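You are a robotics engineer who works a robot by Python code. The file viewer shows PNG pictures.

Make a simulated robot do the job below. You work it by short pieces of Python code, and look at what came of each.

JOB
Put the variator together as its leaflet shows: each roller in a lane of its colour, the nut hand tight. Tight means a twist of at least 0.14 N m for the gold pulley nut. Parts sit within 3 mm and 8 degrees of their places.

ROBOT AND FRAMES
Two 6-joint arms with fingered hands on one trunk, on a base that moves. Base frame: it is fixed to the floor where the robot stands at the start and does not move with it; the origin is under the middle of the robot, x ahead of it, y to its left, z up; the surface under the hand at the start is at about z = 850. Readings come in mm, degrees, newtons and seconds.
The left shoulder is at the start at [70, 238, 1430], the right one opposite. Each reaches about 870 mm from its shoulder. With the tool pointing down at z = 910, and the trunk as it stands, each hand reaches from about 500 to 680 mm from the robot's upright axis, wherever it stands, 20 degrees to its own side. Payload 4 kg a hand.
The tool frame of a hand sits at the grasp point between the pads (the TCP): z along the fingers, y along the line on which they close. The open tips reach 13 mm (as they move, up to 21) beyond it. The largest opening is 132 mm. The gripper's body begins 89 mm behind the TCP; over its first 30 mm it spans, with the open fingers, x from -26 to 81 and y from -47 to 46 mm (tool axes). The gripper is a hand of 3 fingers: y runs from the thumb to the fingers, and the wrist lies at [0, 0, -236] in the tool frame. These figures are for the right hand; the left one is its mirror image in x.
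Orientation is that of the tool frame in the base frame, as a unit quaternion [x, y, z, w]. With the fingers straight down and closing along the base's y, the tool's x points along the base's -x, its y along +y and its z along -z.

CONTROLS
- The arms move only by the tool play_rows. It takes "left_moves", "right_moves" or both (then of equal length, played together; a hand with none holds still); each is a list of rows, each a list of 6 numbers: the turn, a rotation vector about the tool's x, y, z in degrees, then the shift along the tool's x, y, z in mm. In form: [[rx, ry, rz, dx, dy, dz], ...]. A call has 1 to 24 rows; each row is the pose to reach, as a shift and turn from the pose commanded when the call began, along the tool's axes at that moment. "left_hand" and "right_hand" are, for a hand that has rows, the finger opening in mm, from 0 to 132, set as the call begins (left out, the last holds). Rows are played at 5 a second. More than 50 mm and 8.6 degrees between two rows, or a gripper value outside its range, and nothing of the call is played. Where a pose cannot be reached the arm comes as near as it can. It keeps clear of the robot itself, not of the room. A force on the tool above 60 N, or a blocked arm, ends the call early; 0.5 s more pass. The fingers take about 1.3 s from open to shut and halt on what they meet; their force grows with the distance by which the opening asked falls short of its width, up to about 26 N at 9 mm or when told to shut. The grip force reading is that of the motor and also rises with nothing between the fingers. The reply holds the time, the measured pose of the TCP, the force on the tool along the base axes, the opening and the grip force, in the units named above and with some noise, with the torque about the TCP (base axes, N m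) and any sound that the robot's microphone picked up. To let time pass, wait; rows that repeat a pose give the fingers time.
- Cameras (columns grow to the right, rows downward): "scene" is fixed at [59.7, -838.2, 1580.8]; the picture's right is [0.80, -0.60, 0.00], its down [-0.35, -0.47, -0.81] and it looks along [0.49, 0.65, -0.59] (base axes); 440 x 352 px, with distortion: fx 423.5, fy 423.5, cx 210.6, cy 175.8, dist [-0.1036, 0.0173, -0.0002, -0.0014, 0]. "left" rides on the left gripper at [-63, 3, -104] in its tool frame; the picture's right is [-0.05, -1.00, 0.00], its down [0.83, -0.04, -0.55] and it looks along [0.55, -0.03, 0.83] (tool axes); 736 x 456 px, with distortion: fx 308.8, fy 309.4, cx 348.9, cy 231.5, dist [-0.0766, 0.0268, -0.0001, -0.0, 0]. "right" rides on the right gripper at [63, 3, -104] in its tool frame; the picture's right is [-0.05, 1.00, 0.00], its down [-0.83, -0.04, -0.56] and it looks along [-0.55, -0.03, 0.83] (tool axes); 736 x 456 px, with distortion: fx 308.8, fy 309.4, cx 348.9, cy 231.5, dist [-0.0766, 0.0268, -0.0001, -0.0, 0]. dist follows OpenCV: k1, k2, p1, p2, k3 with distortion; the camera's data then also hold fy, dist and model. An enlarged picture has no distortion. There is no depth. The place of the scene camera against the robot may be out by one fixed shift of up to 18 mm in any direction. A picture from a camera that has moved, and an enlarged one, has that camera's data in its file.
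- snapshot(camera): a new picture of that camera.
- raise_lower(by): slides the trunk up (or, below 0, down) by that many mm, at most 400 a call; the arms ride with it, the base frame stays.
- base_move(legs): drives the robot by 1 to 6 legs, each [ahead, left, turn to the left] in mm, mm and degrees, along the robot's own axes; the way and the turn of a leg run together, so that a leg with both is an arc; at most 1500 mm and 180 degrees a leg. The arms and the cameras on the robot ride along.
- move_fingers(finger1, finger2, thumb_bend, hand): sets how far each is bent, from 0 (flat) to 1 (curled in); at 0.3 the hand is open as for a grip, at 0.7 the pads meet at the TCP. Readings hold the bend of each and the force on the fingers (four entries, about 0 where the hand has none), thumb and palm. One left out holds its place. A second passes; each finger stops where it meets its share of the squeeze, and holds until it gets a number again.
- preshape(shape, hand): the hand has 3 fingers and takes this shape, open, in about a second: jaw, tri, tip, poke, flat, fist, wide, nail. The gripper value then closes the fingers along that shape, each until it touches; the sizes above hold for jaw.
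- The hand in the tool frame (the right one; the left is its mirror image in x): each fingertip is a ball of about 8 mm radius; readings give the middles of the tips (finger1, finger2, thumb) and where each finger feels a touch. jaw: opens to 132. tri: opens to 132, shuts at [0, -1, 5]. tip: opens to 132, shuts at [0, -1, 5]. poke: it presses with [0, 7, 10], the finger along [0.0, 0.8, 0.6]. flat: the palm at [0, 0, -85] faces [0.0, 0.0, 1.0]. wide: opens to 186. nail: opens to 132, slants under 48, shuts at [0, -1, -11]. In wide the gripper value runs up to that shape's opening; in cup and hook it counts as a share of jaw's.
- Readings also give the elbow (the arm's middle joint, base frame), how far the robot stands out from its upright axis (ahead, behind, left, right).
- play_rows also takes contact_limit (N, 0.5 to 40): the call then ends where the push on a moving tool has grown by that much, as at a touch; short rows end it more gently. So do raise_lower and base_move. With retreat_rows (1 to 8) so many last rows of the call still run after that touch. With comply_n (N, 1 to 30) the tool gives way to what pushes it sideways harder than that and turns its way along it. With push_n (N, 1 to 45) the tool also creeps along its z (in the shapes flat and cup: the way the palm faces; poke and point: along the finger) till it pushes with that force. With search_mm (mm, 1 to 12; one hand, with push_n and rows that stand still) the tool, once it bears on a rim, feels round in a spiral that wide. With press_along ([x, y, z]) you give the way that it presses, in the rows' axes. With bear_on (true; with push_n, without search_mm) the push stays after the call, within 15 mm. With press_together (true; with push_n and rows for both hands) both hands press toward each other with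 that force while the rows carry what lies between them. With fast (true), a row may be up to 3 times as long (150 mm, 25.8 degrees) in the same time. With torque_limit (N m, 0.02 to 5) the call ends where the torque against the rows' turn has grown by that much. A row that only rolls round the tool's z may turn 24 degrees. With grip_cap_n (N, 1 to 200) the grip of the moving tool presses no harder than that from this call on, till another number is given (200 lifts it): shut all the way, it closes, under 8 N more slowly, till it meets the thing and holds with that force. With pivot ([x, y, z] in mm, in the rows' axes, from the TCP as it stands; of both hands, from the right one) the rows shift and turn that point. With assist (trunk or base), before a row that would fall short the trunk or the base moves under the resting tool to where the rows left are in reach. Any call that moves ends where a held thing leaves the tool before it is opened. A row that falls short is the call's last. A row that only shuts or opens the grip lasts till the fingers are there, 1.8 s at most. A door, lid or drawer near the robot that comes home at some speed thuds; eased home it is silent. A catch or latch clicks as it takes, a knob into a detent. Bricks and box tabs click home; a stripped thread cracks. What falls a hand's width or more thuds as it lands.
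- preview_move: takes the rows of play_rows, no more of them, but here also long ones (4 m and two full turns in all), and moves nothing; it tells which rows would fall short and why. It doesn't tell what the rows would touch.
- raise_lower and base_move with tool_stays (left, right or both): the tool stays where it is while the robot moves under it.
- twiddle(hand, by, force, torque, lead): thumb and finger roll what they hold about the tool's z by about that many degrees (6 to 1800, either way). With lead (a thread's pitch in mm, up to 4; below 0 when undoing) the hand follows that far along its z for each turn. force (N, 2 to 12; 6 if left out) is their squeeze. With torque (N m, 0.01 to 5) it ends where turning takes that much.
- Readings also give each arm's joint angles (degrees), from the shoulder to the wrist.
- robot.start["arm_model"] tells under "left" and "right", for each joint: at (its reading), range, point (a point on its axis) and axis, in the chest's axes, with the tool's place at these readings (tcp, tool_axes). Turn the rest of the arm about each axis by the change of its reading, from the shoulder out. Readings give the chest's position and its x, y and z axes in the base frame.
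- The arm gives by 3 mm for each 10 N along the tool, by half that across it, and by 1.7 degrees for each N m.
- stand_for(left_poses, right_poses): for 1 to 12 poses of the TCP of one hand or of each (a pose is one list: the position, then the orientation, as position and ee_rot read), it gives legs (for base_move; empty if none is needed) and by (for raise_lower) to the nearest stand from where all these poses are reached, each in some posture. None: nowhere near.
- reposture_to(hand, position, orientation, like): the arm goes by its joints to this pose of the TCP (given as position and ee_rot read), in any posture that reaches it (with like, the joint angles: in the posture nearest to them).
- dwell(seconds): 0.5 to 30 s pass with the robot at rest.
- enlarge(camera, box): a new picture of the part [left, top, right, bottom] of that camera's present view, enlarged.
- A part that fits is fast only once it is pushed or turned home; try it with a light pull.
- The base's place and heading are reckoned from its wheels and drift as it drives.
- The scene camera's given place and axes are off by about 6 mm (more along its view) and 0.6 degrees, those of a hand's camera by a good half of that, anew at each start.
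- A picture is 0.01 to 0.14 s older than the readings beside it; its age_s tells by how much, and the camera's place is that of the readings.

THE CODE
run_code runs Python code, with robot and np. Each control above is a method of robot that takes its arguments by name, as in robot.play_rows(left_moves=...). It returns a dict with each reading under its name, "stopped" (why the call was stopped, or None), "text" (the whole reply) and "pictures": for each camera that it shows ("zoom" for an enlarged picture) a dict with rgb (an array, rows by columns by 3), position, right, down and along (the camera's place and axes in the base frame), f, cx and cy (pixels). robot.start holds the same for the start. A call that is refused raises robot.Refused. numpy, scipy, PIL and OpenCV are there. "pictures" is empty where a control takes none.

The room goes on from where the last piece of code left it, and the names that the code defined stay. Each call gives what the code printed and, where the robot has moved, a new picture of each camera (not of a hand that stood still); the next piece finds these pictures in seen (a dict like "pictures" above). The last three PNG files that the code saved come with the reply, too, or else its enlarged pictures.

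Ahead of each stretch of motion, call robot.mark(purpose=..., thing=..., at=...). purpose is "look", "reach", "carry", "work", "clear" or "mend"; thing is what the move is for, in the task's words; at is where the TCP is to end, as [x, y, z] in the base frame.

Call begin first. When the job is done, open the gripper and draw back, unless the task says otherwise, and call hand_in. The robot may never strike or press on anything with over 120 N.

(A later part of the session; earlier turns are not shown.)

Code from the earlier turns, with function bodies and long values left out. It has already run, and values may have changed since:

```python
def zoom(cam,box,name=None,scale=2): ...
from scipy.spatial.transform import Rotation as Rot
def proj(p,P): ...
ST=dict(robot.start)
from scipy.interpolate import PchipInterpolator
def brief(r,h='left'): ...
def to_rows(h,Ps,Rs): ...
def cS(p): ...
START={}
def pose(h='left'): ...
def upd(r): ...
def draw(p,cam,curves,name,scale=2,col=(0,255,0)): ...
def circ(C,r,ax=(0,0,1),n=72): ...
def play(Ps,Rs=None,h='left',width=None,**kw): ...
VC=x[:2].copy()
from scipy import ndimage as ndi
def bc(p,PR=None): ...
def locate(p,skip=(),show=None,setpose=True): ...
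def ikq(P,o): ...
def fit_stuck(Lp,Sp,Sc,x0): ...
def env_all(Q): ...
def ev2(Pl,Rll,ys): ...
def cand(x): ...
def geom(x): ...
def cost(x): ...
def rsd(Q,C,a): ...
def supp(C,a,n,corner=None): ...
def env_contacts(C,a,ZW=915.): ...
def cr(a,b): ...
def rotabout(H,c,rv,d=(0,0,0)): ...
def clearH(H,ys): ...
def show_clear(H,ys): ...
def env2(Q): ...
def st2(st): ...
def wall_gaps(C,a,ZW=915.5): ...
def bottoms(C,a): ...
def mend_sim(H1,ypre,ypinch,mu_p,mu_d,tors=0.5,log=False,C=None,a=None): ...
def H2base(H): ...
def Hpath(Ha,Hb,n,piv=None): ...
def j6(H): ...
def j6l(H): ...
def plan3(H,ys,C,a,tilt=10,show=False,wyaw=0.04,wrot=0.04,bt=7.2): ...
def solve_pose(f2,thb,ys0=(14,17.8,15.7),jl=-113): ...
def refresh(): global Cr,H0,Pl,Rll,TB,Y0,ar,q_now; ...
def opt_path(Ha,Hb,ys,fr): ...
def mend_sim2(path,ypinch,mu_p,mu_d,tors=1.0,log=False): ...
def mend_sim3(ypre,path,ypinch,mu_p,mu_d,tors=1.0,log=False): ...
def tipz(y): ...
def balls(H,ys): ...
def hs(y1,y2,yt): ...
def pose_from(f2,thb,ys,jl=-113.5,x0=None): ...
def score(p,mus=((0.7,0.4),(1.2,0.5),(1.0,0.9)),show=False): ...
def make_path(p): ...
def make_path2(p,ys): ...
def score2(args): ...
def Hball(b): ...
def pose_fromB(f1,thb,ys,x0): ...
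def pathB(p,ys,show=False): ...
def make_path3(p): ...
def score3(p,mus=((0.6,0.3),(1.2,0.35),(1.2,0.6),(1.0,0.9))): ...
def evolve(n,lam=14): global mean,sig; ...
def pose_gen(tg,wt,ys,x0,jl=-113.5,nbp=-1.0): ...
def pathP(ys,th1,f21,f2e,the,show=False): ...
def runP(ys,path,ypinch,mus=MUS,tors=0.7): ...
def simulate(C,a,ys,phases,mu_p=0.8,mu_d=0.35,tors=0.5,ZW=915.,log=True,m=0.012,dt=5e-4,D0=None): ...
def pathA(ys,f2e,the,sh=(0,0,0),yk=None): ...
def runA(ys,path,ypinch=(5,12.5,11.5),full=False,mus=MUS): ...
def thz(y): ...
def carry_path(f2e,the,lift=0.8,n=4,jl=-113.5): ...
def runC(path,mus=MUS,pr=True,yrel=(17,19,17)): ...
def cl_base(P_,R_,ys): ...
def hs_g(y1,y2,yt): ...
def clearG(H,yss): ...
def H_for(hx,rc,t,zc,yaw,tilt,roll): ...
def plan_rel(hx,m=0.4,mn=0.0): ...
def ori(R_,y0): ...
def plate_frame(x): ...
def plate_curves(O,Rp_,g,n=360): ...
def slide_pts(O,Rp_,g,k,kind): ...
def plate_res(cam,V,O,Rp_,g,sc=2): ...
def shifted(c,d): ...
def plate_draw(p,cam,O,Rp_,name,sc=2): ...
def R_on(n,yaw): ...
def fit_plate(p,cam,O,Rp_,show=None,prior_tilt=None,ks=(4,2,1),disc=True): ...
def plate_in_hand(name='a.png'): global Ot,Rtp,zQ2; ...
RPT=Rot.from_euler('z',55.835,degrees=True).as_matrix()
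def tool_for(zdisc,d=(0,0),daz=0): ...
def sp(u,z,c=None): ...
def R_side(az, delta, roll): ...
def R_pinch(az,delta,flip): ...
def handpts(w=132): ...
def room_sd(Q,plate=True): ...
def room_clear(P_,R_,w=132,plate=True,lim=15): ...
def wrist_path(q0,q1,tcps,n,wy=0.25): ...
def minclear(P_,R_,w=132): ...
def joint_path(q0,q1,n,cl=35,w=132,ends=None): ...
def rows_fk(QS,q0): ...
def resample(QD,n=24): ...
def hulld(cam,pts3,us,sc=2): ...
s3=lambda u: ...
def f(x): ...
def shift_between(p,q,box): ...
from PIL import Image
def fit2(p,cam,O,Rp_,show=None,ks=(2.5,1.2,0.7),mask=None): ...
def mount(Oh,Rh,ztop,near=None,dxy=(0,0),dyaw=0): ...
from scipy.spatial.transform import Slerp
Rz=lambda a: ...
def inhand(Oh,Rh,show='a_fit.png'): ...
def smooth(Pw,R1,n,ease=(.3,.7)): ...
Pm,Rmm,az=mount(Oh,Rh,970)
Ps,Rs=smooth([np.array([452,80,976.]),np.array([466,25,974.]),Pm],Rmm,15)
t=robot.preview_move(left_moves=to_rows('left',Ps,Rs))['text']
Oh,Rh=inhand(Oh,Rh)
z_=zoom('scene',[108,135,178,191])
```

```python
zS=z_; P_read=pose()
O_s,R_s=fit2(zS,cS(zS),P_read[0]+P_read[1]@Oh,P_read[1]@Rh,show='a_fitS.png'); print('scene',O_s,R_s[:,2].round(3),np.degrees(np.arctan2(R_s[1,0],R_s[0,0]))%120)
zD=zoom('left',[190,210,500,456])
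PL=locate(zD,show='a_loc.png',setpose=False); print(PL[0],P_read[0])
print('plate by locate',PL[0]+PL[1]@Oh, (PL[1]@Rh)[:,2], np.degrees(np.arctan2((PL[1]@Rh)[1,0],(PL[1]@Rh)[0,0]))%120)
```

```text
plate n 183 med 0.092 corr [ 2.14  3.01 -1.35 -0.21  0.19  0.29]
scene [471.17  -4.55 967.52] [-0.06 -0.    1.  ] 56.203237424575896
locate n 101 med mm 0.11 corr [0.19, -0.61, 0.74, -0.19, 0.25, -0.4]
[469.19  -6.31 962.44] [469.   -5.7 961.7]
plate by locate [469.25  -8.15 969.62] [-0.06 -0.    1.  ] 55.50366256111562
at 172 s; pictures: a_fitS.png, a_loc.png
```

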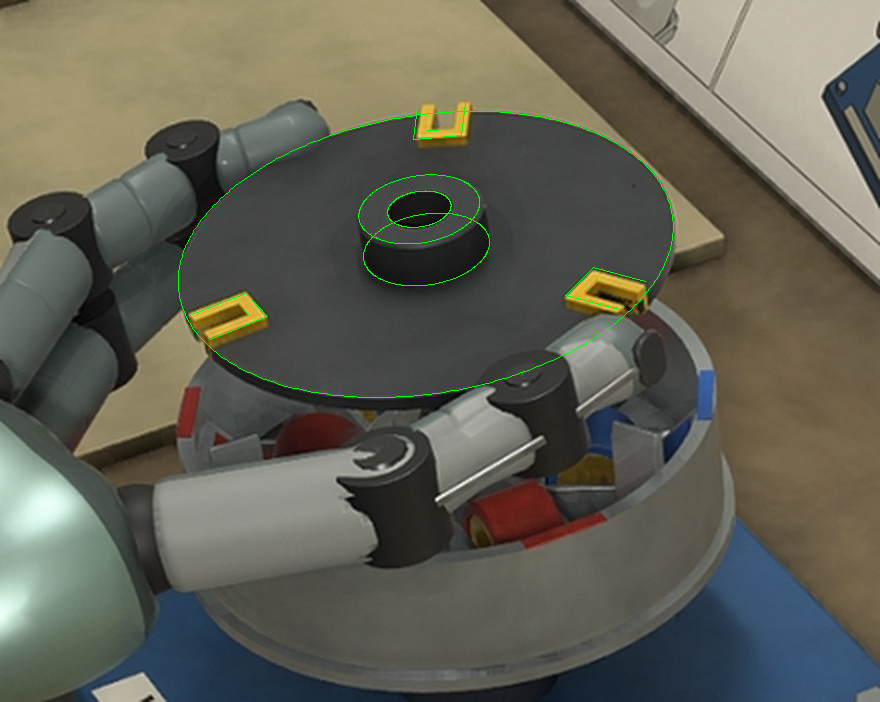

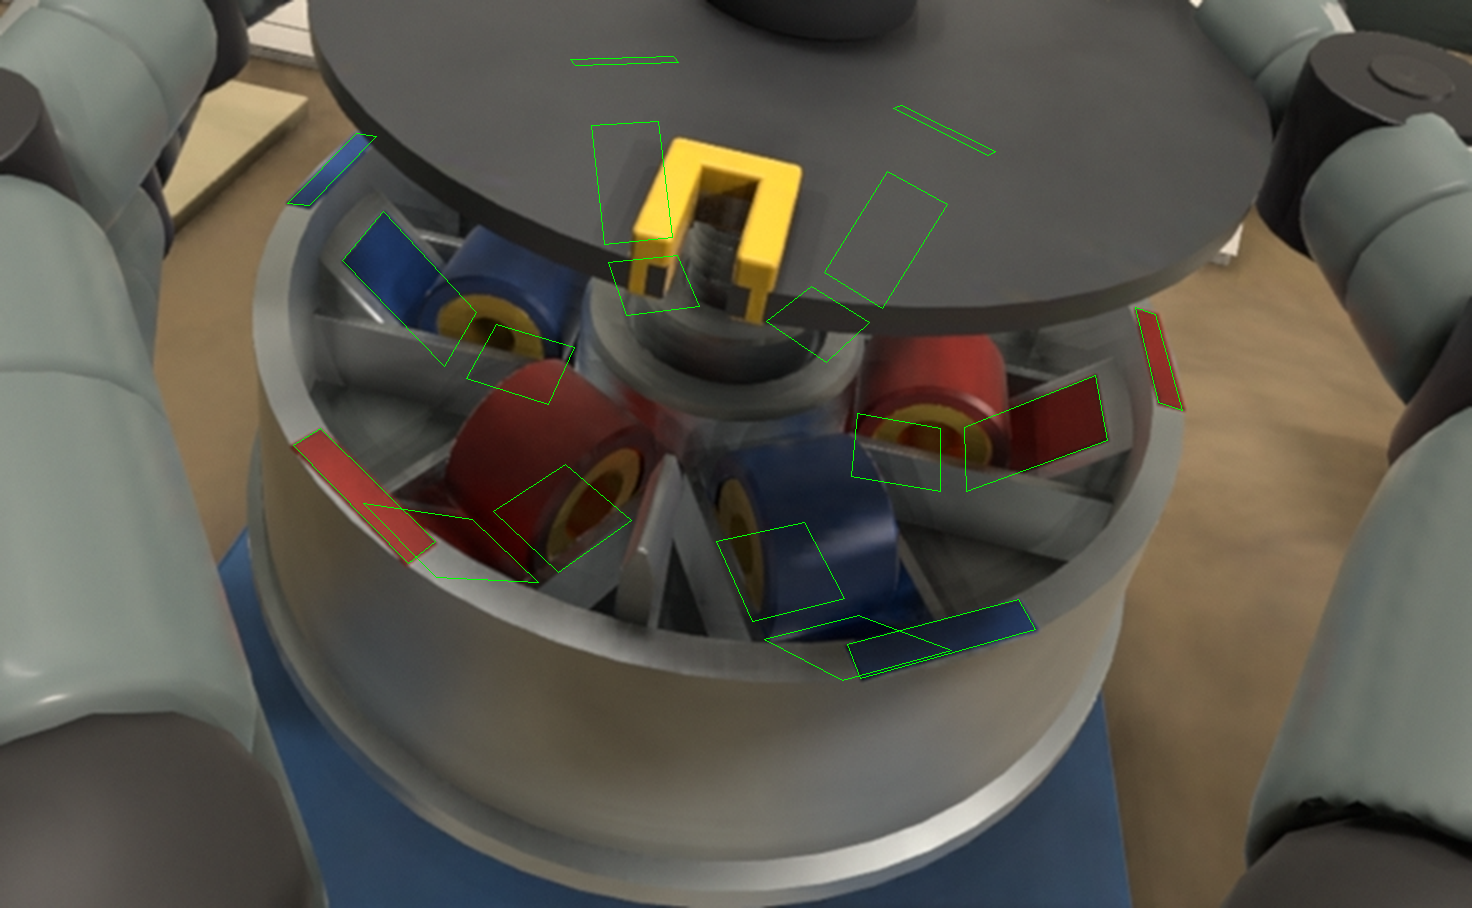

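```python
START['left']=(PL[0]+[0.25,0.35,0],PL[1])
P0,R0_=pose(); O0=P0+R0_@Oh
Rp_t=Rot.from_euler('y',1.3,degrees=True).as_matrix()@RPT
Rt_=min([Rp_t@Rz(120*k)@Rh.T for k in range(3)],key=lambda R_:Rot.from_matrix(R_@R0_.T).magnitude())
sl=Slerp([0,1],Rot.from_matrix([R0_,Rt_]))
zt=[968.5,966,963,960,957,953,949,945,942,940.5]; uu=[.3,.7,1,1,1,1,1,1,1,1]
Rs=[sl(u).as_matrix() for u in uu]; Ps=[np.r_[O0[:2]+(np.array(VC[:2])-O0[:2])*u,z]-R_@Oh for u,z,R_ in zip(uu,zt,Rs)]
print(robot.preview_move(left_moves=to_rows('left',Ps,Rs))['text'][:200]); print(Ps[-1])
robot.mark(purpose='carry',thing='ramp plate',at=Ps[-1].round().tolist())
r=play(Ps,Rs,contact_limit=3); print(ST['left_finger forces'],ST.get('left_touch'))
Oh,Rh=inhand(Oh,Rh)
z_=zoom('scene',[108,135,178,191]); Image.fromarray(z_['rgb']).resize((1320,1056),Image.LANCZOS).save('a_scene.png')
```

```text
every row is in reach
left fingertips at the last pose, as now bent (base frame): [[467.0, 49.0, 941.0], [464.0, 69.0, 915.0], [478.0, -62.0, 940.0]]
[469.05  -5.02 933.34]
t 174.0 stop stopped in row 7 (left hand): the force on the tool changed by as much as was asked; the commanded pose now lies on the row's line, as far along as the tool got P [467.7  -3.9 950.8] yaw 6.2 z [0.994, 0.11, 0.026] F [0.4, -0.2, -1.7] T [-0.02, -0.03, -0.02] w 96.7 gf 8.8 q [-33.4, -8.4, 0.0, 81.6, 17.8, 46.6, 75.7]
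  > left joints allow a turn about the tool's z of: [240.0, -90.0]
  > stopped in row 7 (left hand): the force on the tool changed by as much as was asked; the commanded pose now lies on the row's line, as far along as the tool got
[8.9, 0.1, 0.1, 0.0, 8.8, 0.0] [[-10.6, 46.9, 4.9], None, [-1.0, -52.7, 1.7]]
plate n 198 med 0.092 corr [-0.04  0.1  -0.13  0.18 -1.48  0.01]
plate n 191 med 0.078 corr [ 0.02 -0.01 -0.02 -0.02 -0.01  0.03]
O [468.32  -5.67 957.8 ] n [-0.01 -0.01  1.  ] slot az 56.22 Oh [-6.78 -2.49  0.61] nh [-0.99 -0.1   0.02]
at 174 s; pictures: scene, left, a_fit.png, a_scene.png
```

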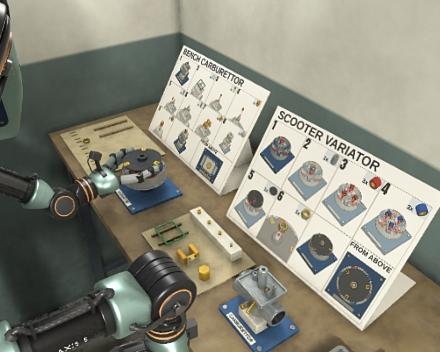

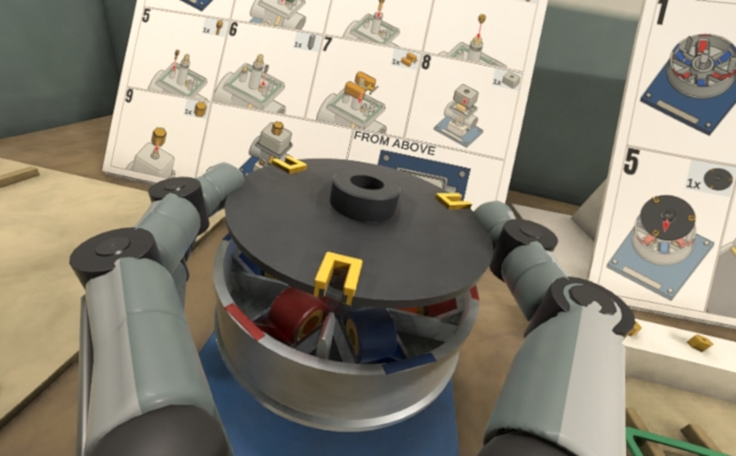

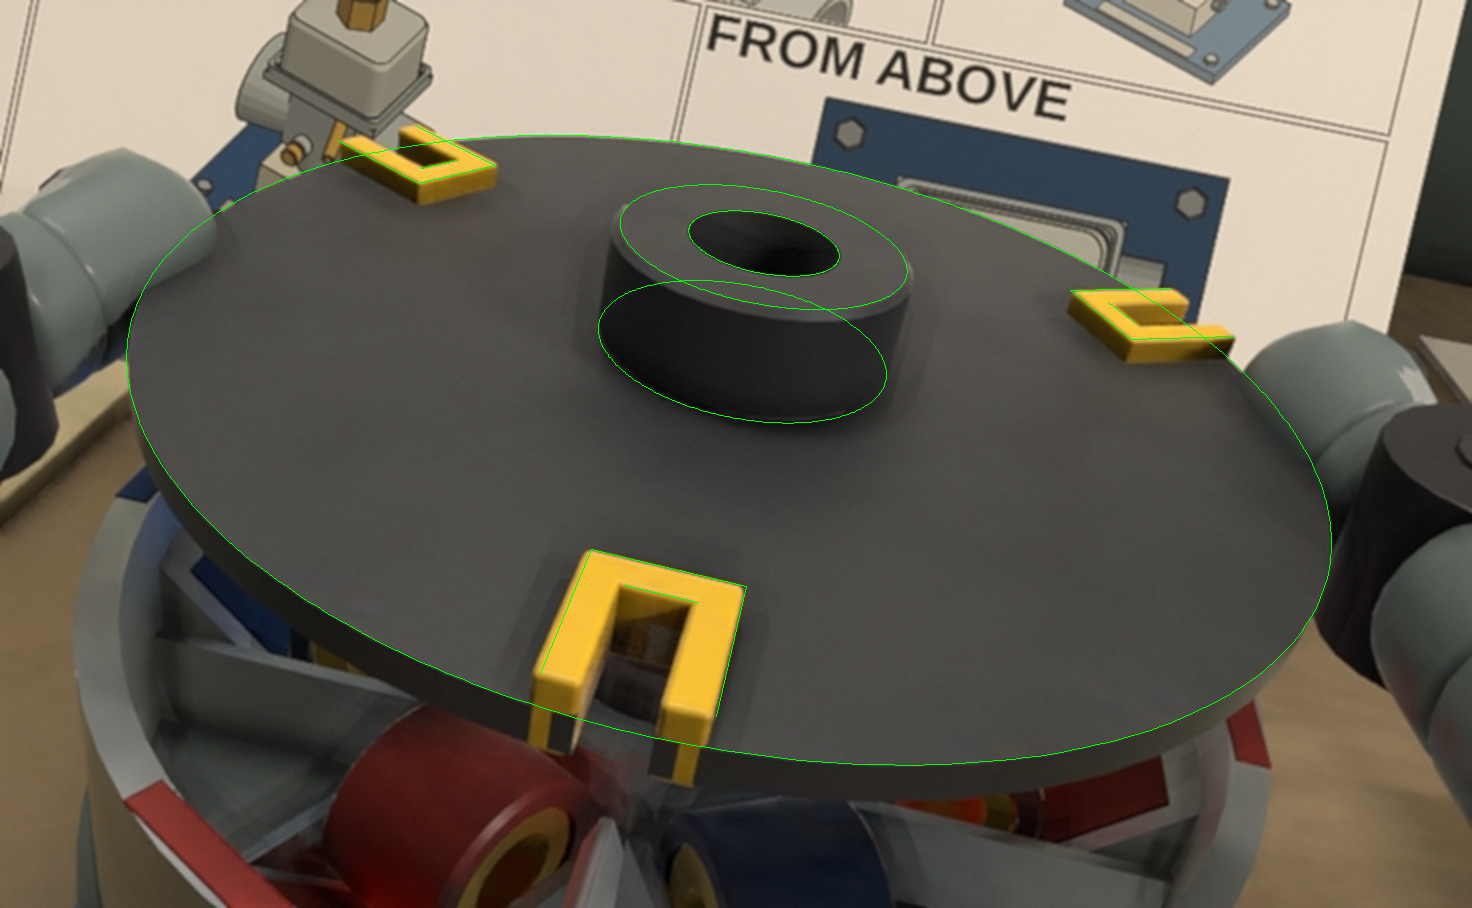

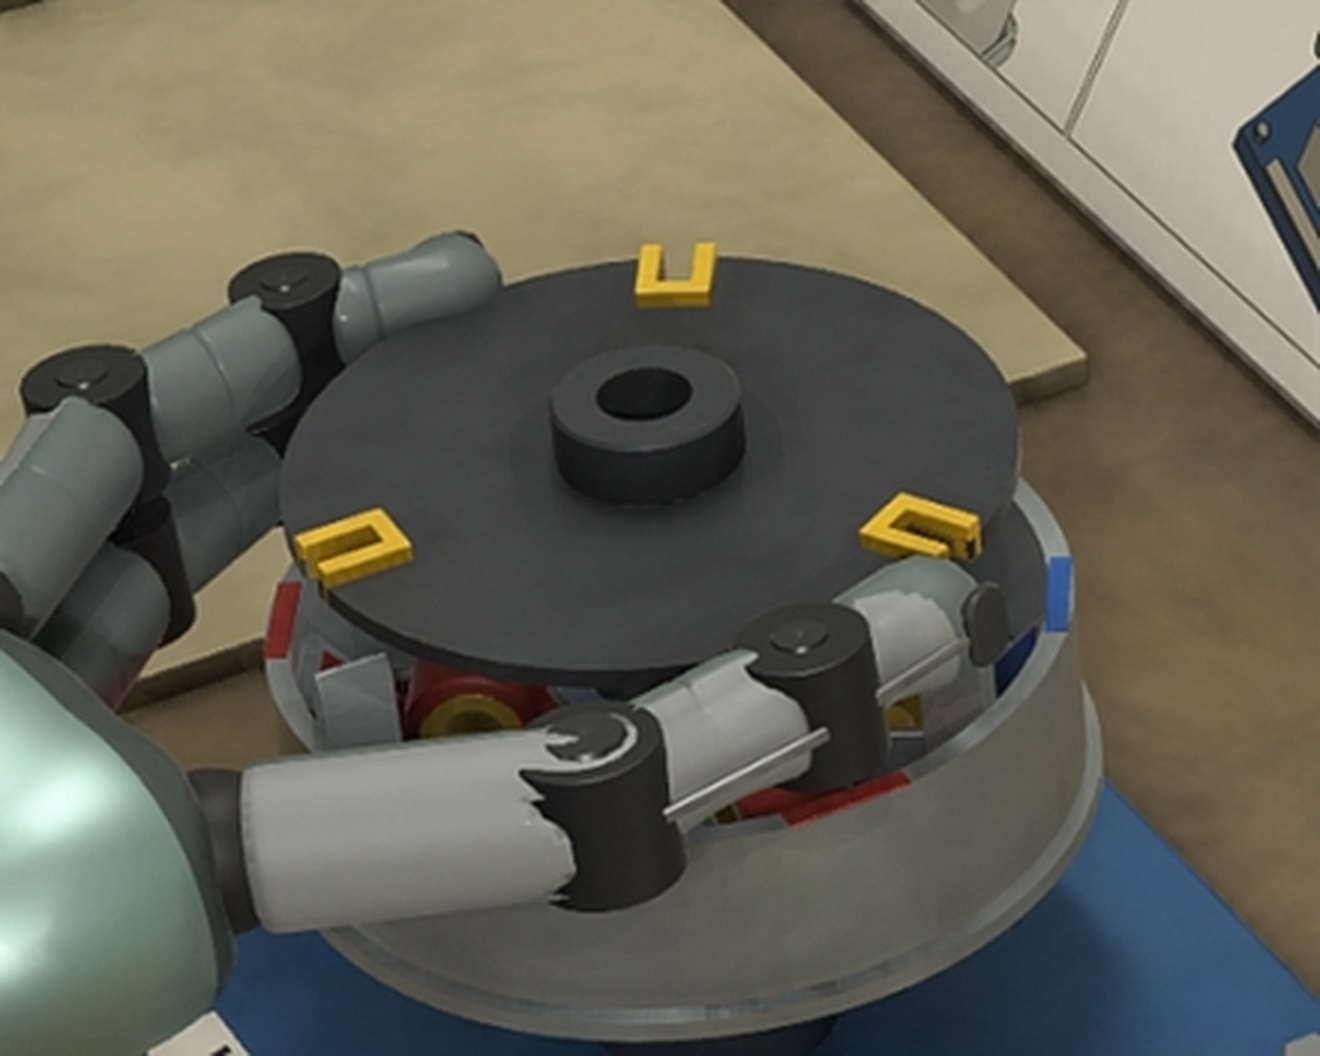

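```python
def where(zS):
    P_read=pose()
    O_s,R_s=fit2(zS,cS(zS),P_read[0]+P_read[1]@Oh,P_read[1]@Rh)
    zD=zoom('left',[190,210,500,456]); PL=locate(zD,show='a_loc.png',setpose=False); Oc=PL[0]+PL[1]@Oh; Rc=PL[1]@Rh
    d=O_s-cS(zS)['position']; O_s2=O_s+d*(Oc[2]-O_s[2])/d[2]
    print('hand cam',Oc,Rc[:,2].round(3),round(np.degrees(np.arctan2(Rc[1,0],Rc[0,0]))%120,2),'| scene',O_s2,R_s[:,2].round(3),round(np.degrees(np.arctan2(R_s[1,0],R_s[0,0]))%120,2),'| VC',VC)
    return PL,Oc,O_s2
PL,Oc,Os=where(z_)
```

```text
plate n 179 med 0.112 corr [ 3.39  1.93 -4.05 -0.31  0.06  0.24]
locate n 63 med mm 0.108 corr [0.93, -1.84, -1.4, -0.34, 0.34, -0.34]
hand cam [469.29  -7.47 956.41] [ 0. -0.  1.] 55.88 | scene [469.92  -7.41 956.41] [-0. -0.  1.] 56.47 | VC [469.69  -6.83]
at 174 s; pictures: a_loc.png
```

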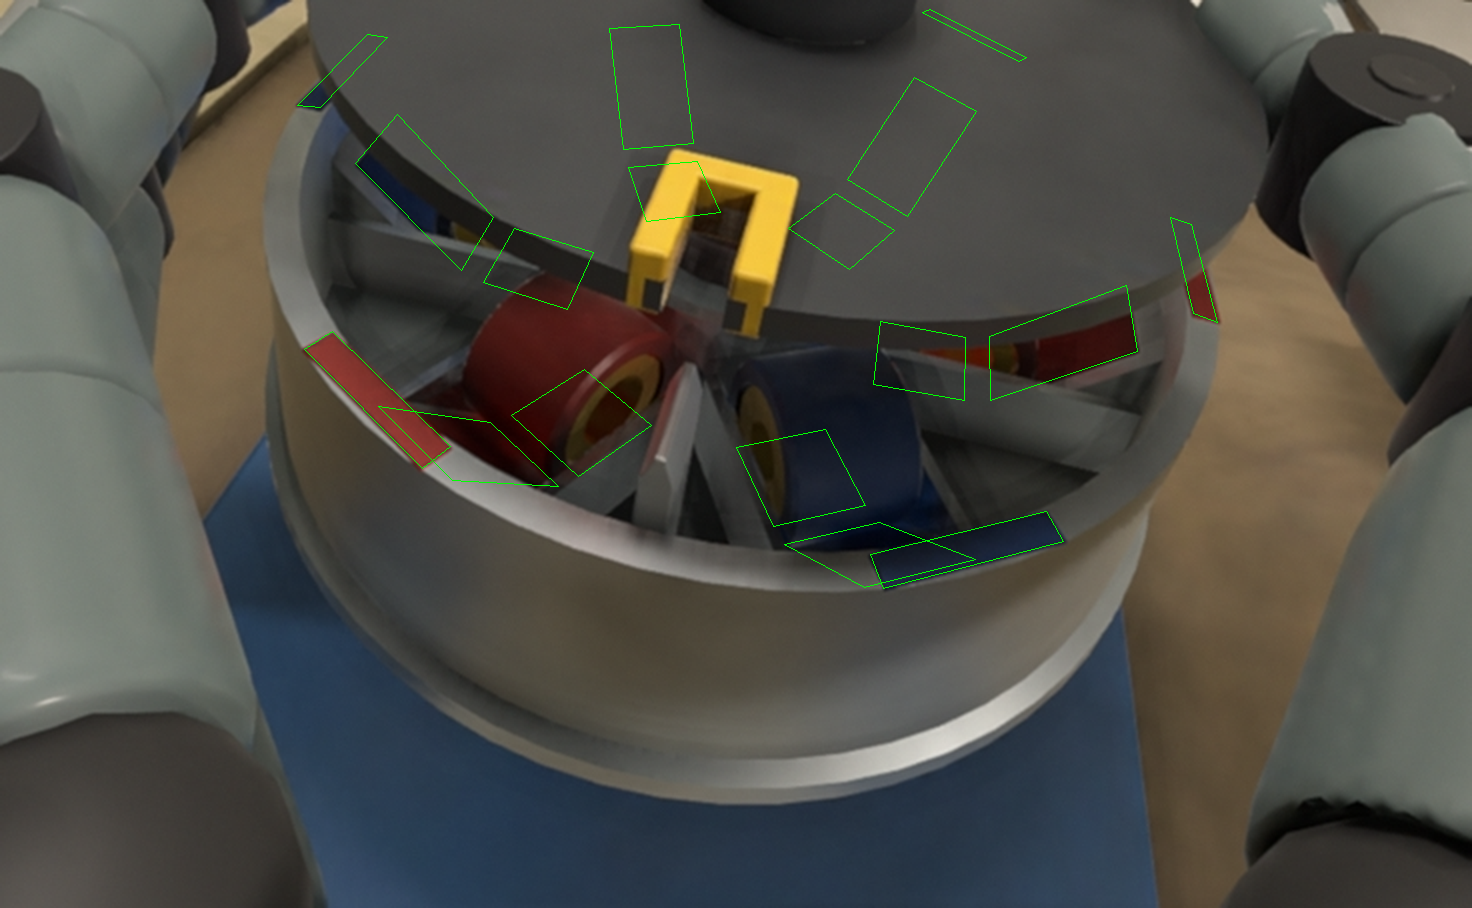

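```python
P0,R0_=pose()
Ps=[P0+np.array(d) for d in ([0.15,0.7,0],[0.15,0.7,-2],[0.15,0.7,-5],[0.15,0.7,-9],[0.15,0.7,-13],[0.15,0.7,-15.5])]
robot.mark(purpose='carry',thing='ramp plate',at=Ps[-1].round().tolist())
r=play(Ps,contact_limit=4); print(ST['left_finger forces'],ST.get('left_touch'))
Oh,Rh=inhand(Oh,Rh,show=None)
z_=zoom('scene',[108,135,178,191]); Image.fromarray(z_['rgb']).resize((1320,1056),Image.LANCZOS).save('a_scene.png')
PL,Oc,Os=where(z_)
```

```text
t 175.5 stop None P [467.5  -2.4 934.4] yaw 6.3 z [0.993, 0.113, 0.027] F [1.3, 0.4, -1.8] T [-0.02, 0.02, 0.02] w 96.7 gf 8.8 q [-31.2, -7.8, 0.0, 76.7, 17.9, 49.3, 76.6]
  > left joints allow a turn about the tool's z of: [250.0, -90.0]
[8.6, 0.0, 0.0, 0.0, 9.3, 0.0] [[-10.2, 47.0, 5.2], None, [-1.3, -52.3, 1.7]]
plate n 193 med 0.101 corr [ 0.08 -0.1   0.13 -0.01  0.19 -0.1 ]
plate n 180 med 0.08 corr [ 0.03  0.   -0.02  0.02 -0.01  0.04]
O [468.23  -4.25 941.51] n [-0.   -0.01  1.  ] slot az 56.32 Oh [-6.87 -2.62  0.71] nh [-0.99 -0.1   0.02]
plate n 157 med 0.133 corr [ 1.72 -1.6  -0.86 -0.29  0.06  0.26]
locate n 34 med mm 0.121 corr [0.04, -1.85, -0.7, 0.03, 1.35, 0.22]
hand cam [468.45  -6.1  940.79] [ 0.02 -0.01  1.  ] 56.55 | scene [469.86  -6.05 940.79] [-0. -0.  1.] 56.58 | VC [469.69  -6.83]
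at 176 s; pictures: scene, left, a_scene.png, a_loc.png
```

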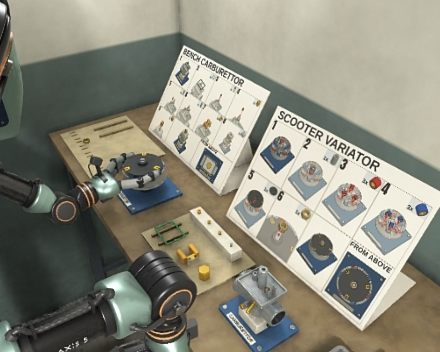

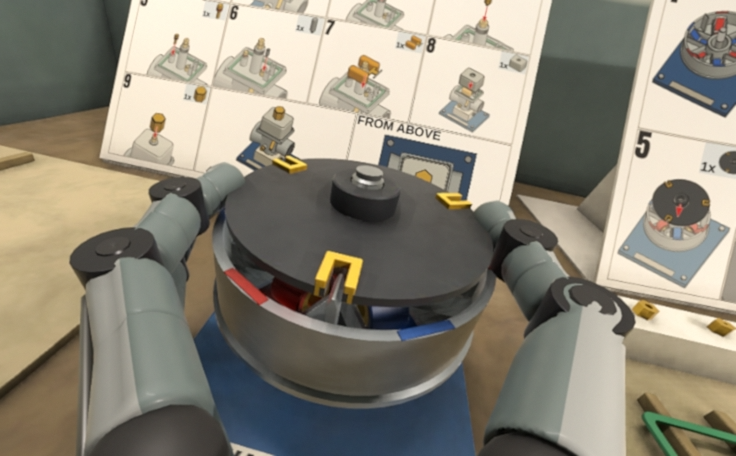

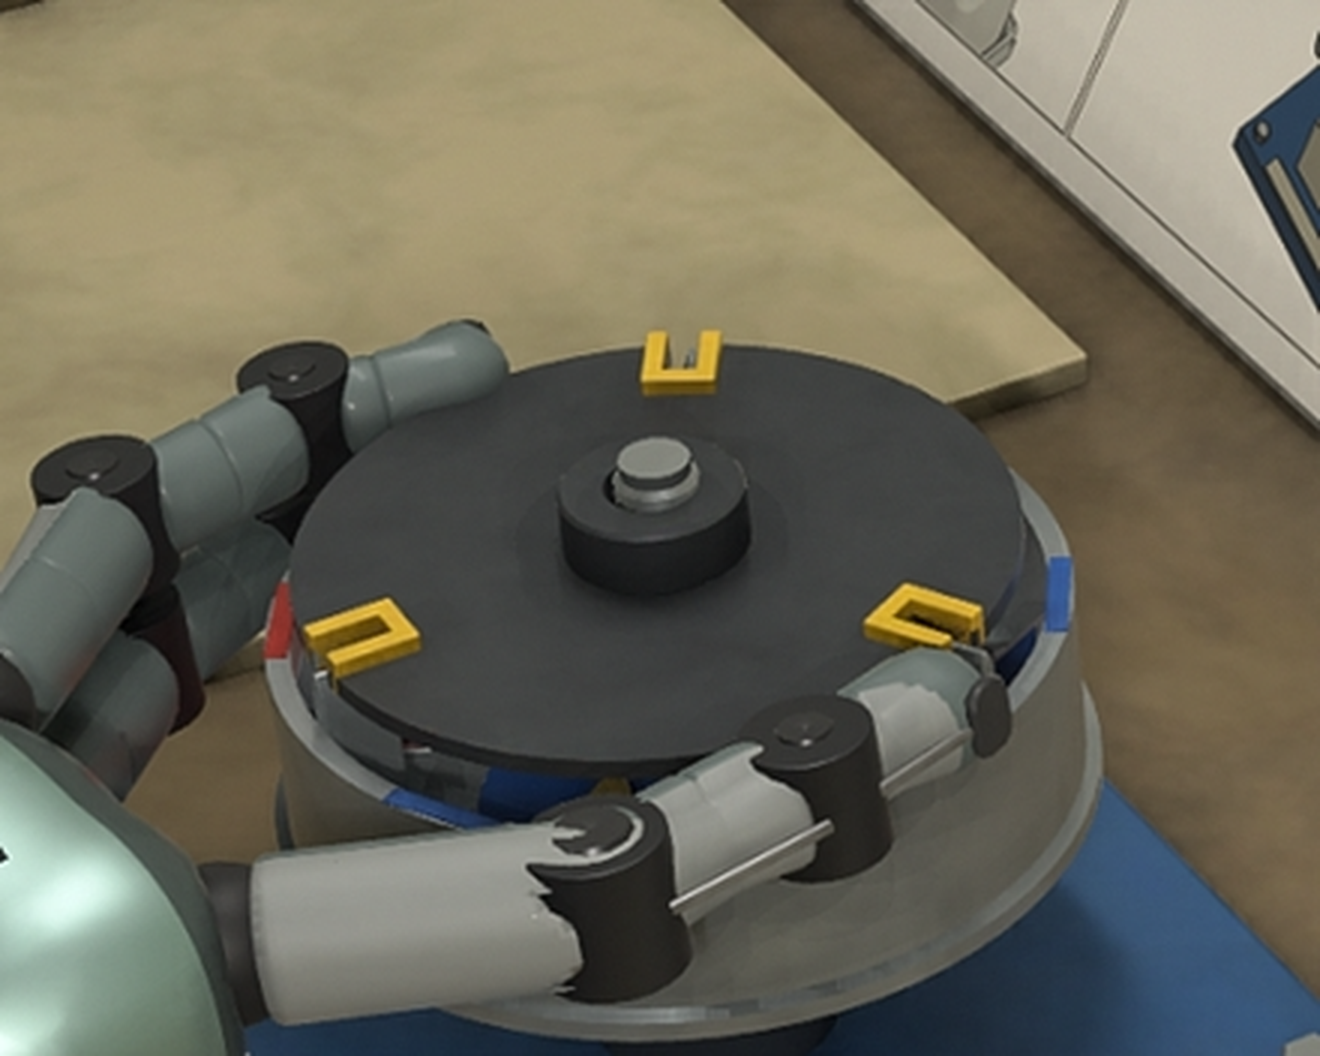

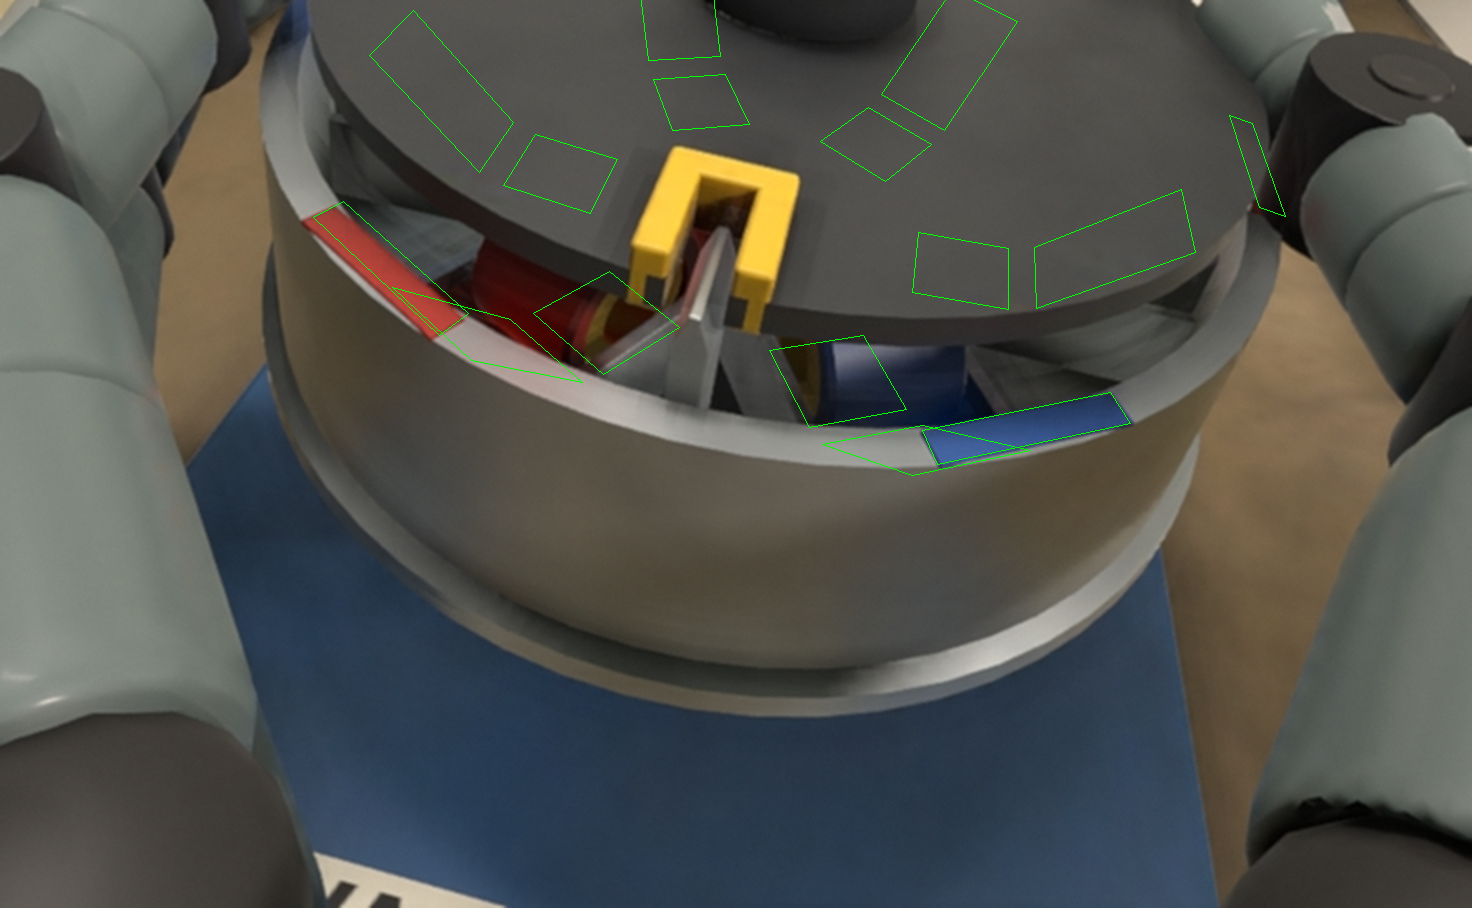

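```python
robot.mark(purpose='clear',thing='ramp plate',at=pose()[0].round().tolist())
r=upd(robot.move_fingers(finger1=0.3,thumb_bend=0.3,hand='left')); brief(r); print(ST['left_fingertips'],ST['left_finger forces'])
z_=zoom('scene',[108,135,178,191]); Image.fromarray(z_['rgb']).resize((1320,1056),Image.LANCZOS).save('a_scene.png')
zH=zoom('left',[190,150,520,400],'a_left.png')
```

```text
t 176.8 stop None P [467.4  -4.5 934.2] yaw 6.2 z [0.994, 0.11, 0.027] F [-0.6, 0.1, -0.2] T [0.0, -0.01, -0.02] w 129.6 gf 0.0 q [-31.3, -7.7, 0.0, 76.8, 17.8, 49.3, 76.7]
[[-12.0, 71.0, 7.0], [11.8, 75.9, 3.9], [0.6, -74.2, 4.6]] [0.0, 0.1, 0.0, 0.0, 0.0, 0.1]
at 177 s; pictures: scene, left, a_scene.png, a_left.png
```

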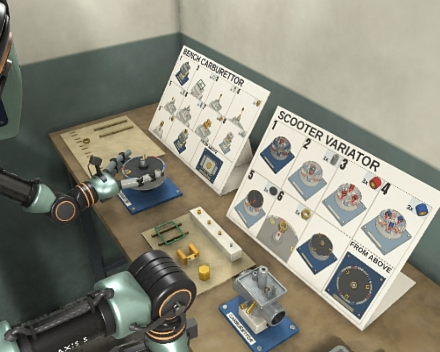

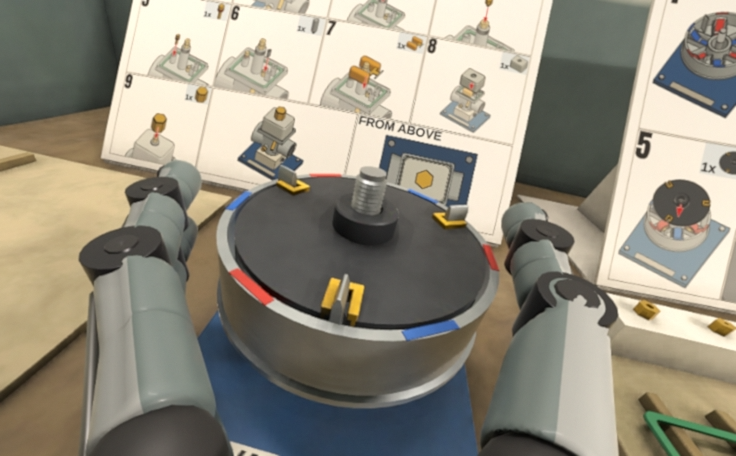

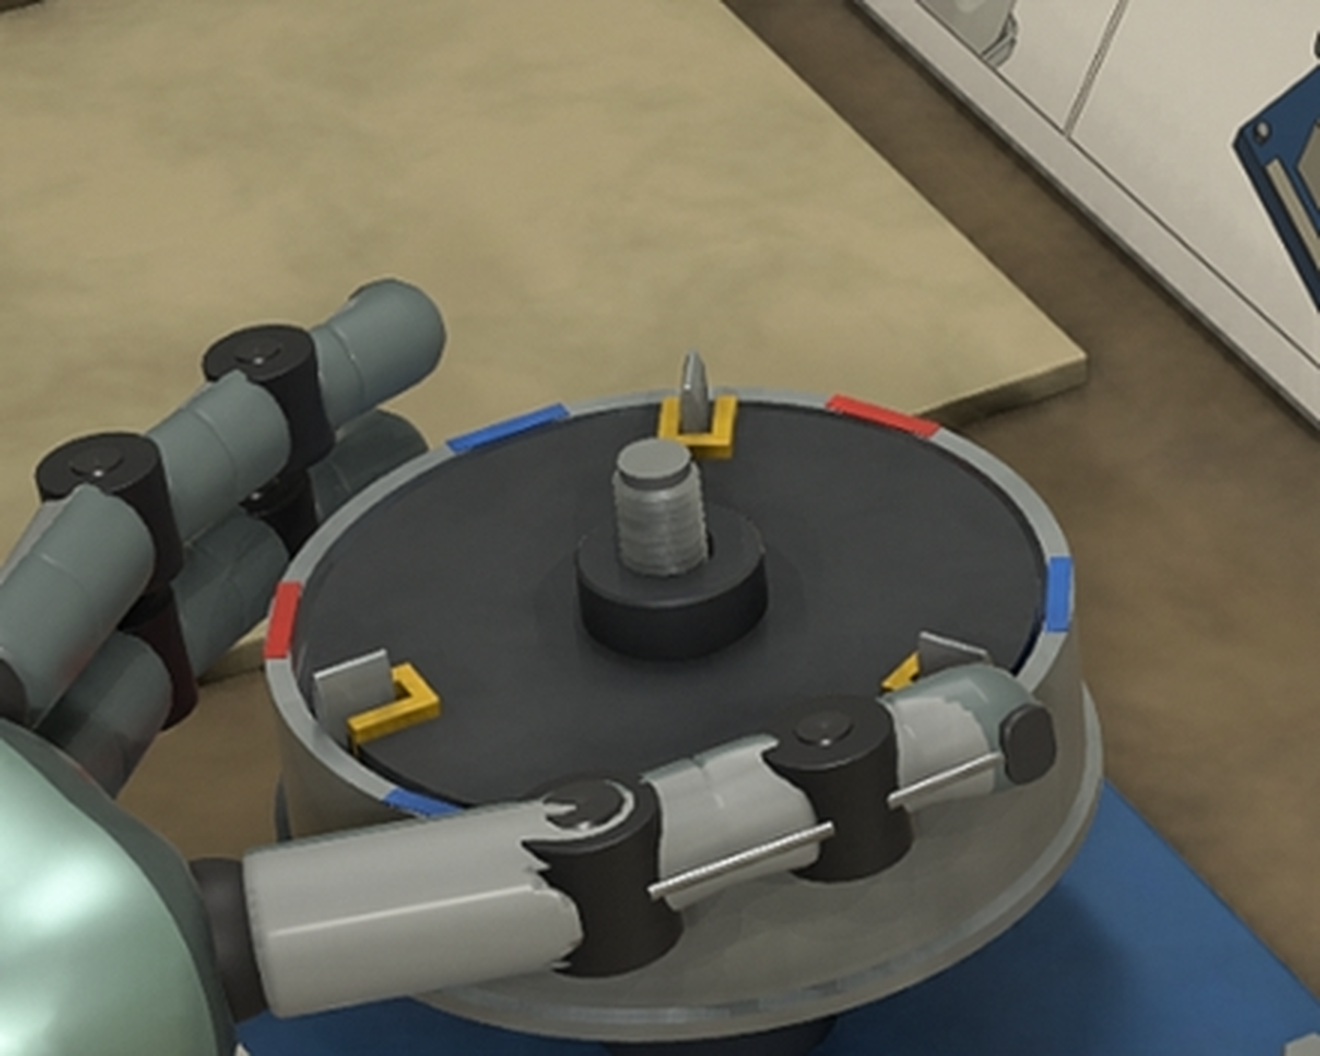

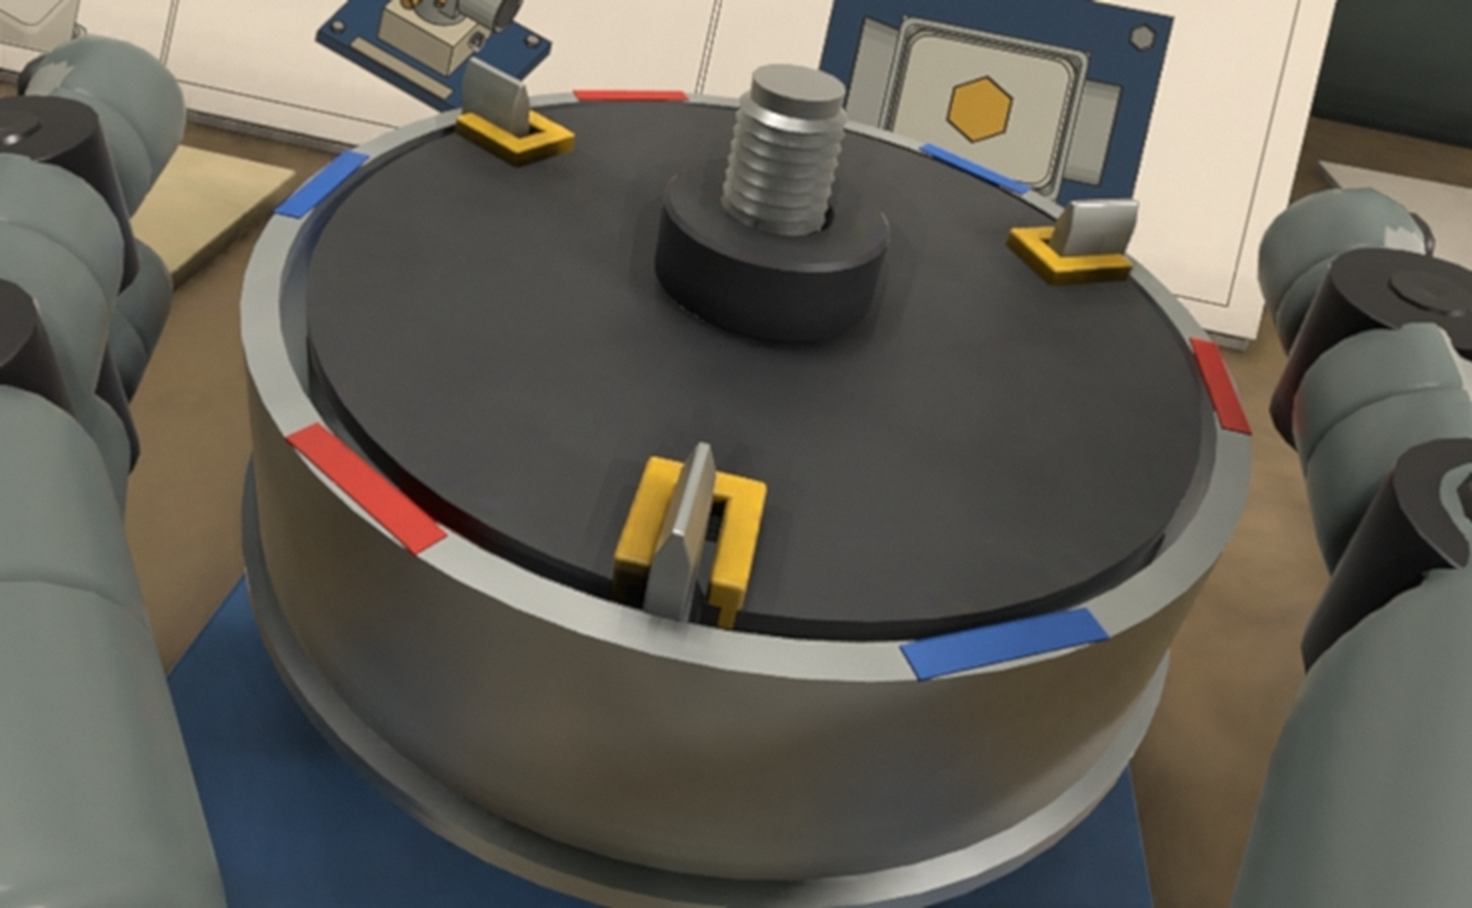

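```python
zS5=z_; zH5=zH
zD=zoom('left',[190,150,520,400])
PL=locate(zD,skip=range(6),show=None,setpose=False); cD=bc(zD,PL)
O5,R5=fit2(zD,cD,np.r_[VC[:2],930.],RPT,show='a_fit.png',ks=(1.5,1,.7)); print(O5,R5[:,2].round(3),np.degrees(np.arctan2(R5[1,0],R5[0,0])))
O6,R6=fit2(zS5,cS(zS5),np.r_[VC[:2],930.],RPT,ks=(1.5,1,.7)); d=O6-cS(zS5)['position']; print(O6,O6+d*(O5[2]-O6[2])/d[2],R6[:,2].round(3))
zT=zoom('left',[330,160,410,230]); cT=bc(zT,PL)
toc=cT['position'][:2]-VC[:2]; toc/=np.linalg.norm(toc)
draw(zT,cT,[circ([*VC[:2],955.4],5.0),circ([*VC[:2],940],6.0),circ([*VC[:2],951],6.0)],'a_thr.png',2)
zz=np.arange(940,956,.05); im=zT['rgb'].astype(float).mean(2)
for ang in (-30,0,30):
    dd=Rz(ang)[:2,:2]@toc; uv=proj(cT,[[*(VC[:2]+5.8*dd),z] for z in zz]); pr=ndi.map_coordinates(im,[uv[:,1],uv[:,0]],order=1); m=(zz>941)&(zz<950.5); y=pr[m]-ndi.gaussian_filter1d(pr,25)[m]
    ps=np.arange(.8,2.6,.01); amp=[abs((y*np.exp(2j*np.pi*zz[m]/p_)).sum()) for p_ in ps]; pb=ps[np.argmax(amp)]; print(ang,pb, np.angle((y*np.exp(2j*np.pi*(zz[m]-945)/1.75)).sum()))
```

```text
locate n 87 med mm 0.102 corr [0.58, 0.97, 0.01, -0.06, 0.1, -0.29]
plate n 168 med 0.097 corr [ 0.91 -0.49  0.29 -0.05 -0.51 -0.43]
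[470.6   -7.32 930.29] [-0.01  0.    1.  ] 55.402453346923906
plate n 113 med 0.136 corr [ -8.64 -19.34  15.76  -0.48   0.14   3.02]
[461.04 -26.17 945.76] [471.04  -5.71 930.29] [0.   0.01 1.  ]
-30 1.760000000000001 1.829520346950457
0 1.760000000000001 1.8970074171727331
30 1.7500000000000009 2.2423017550225173
at 177 s; pictures: a_fit.png, a_thr.png
```

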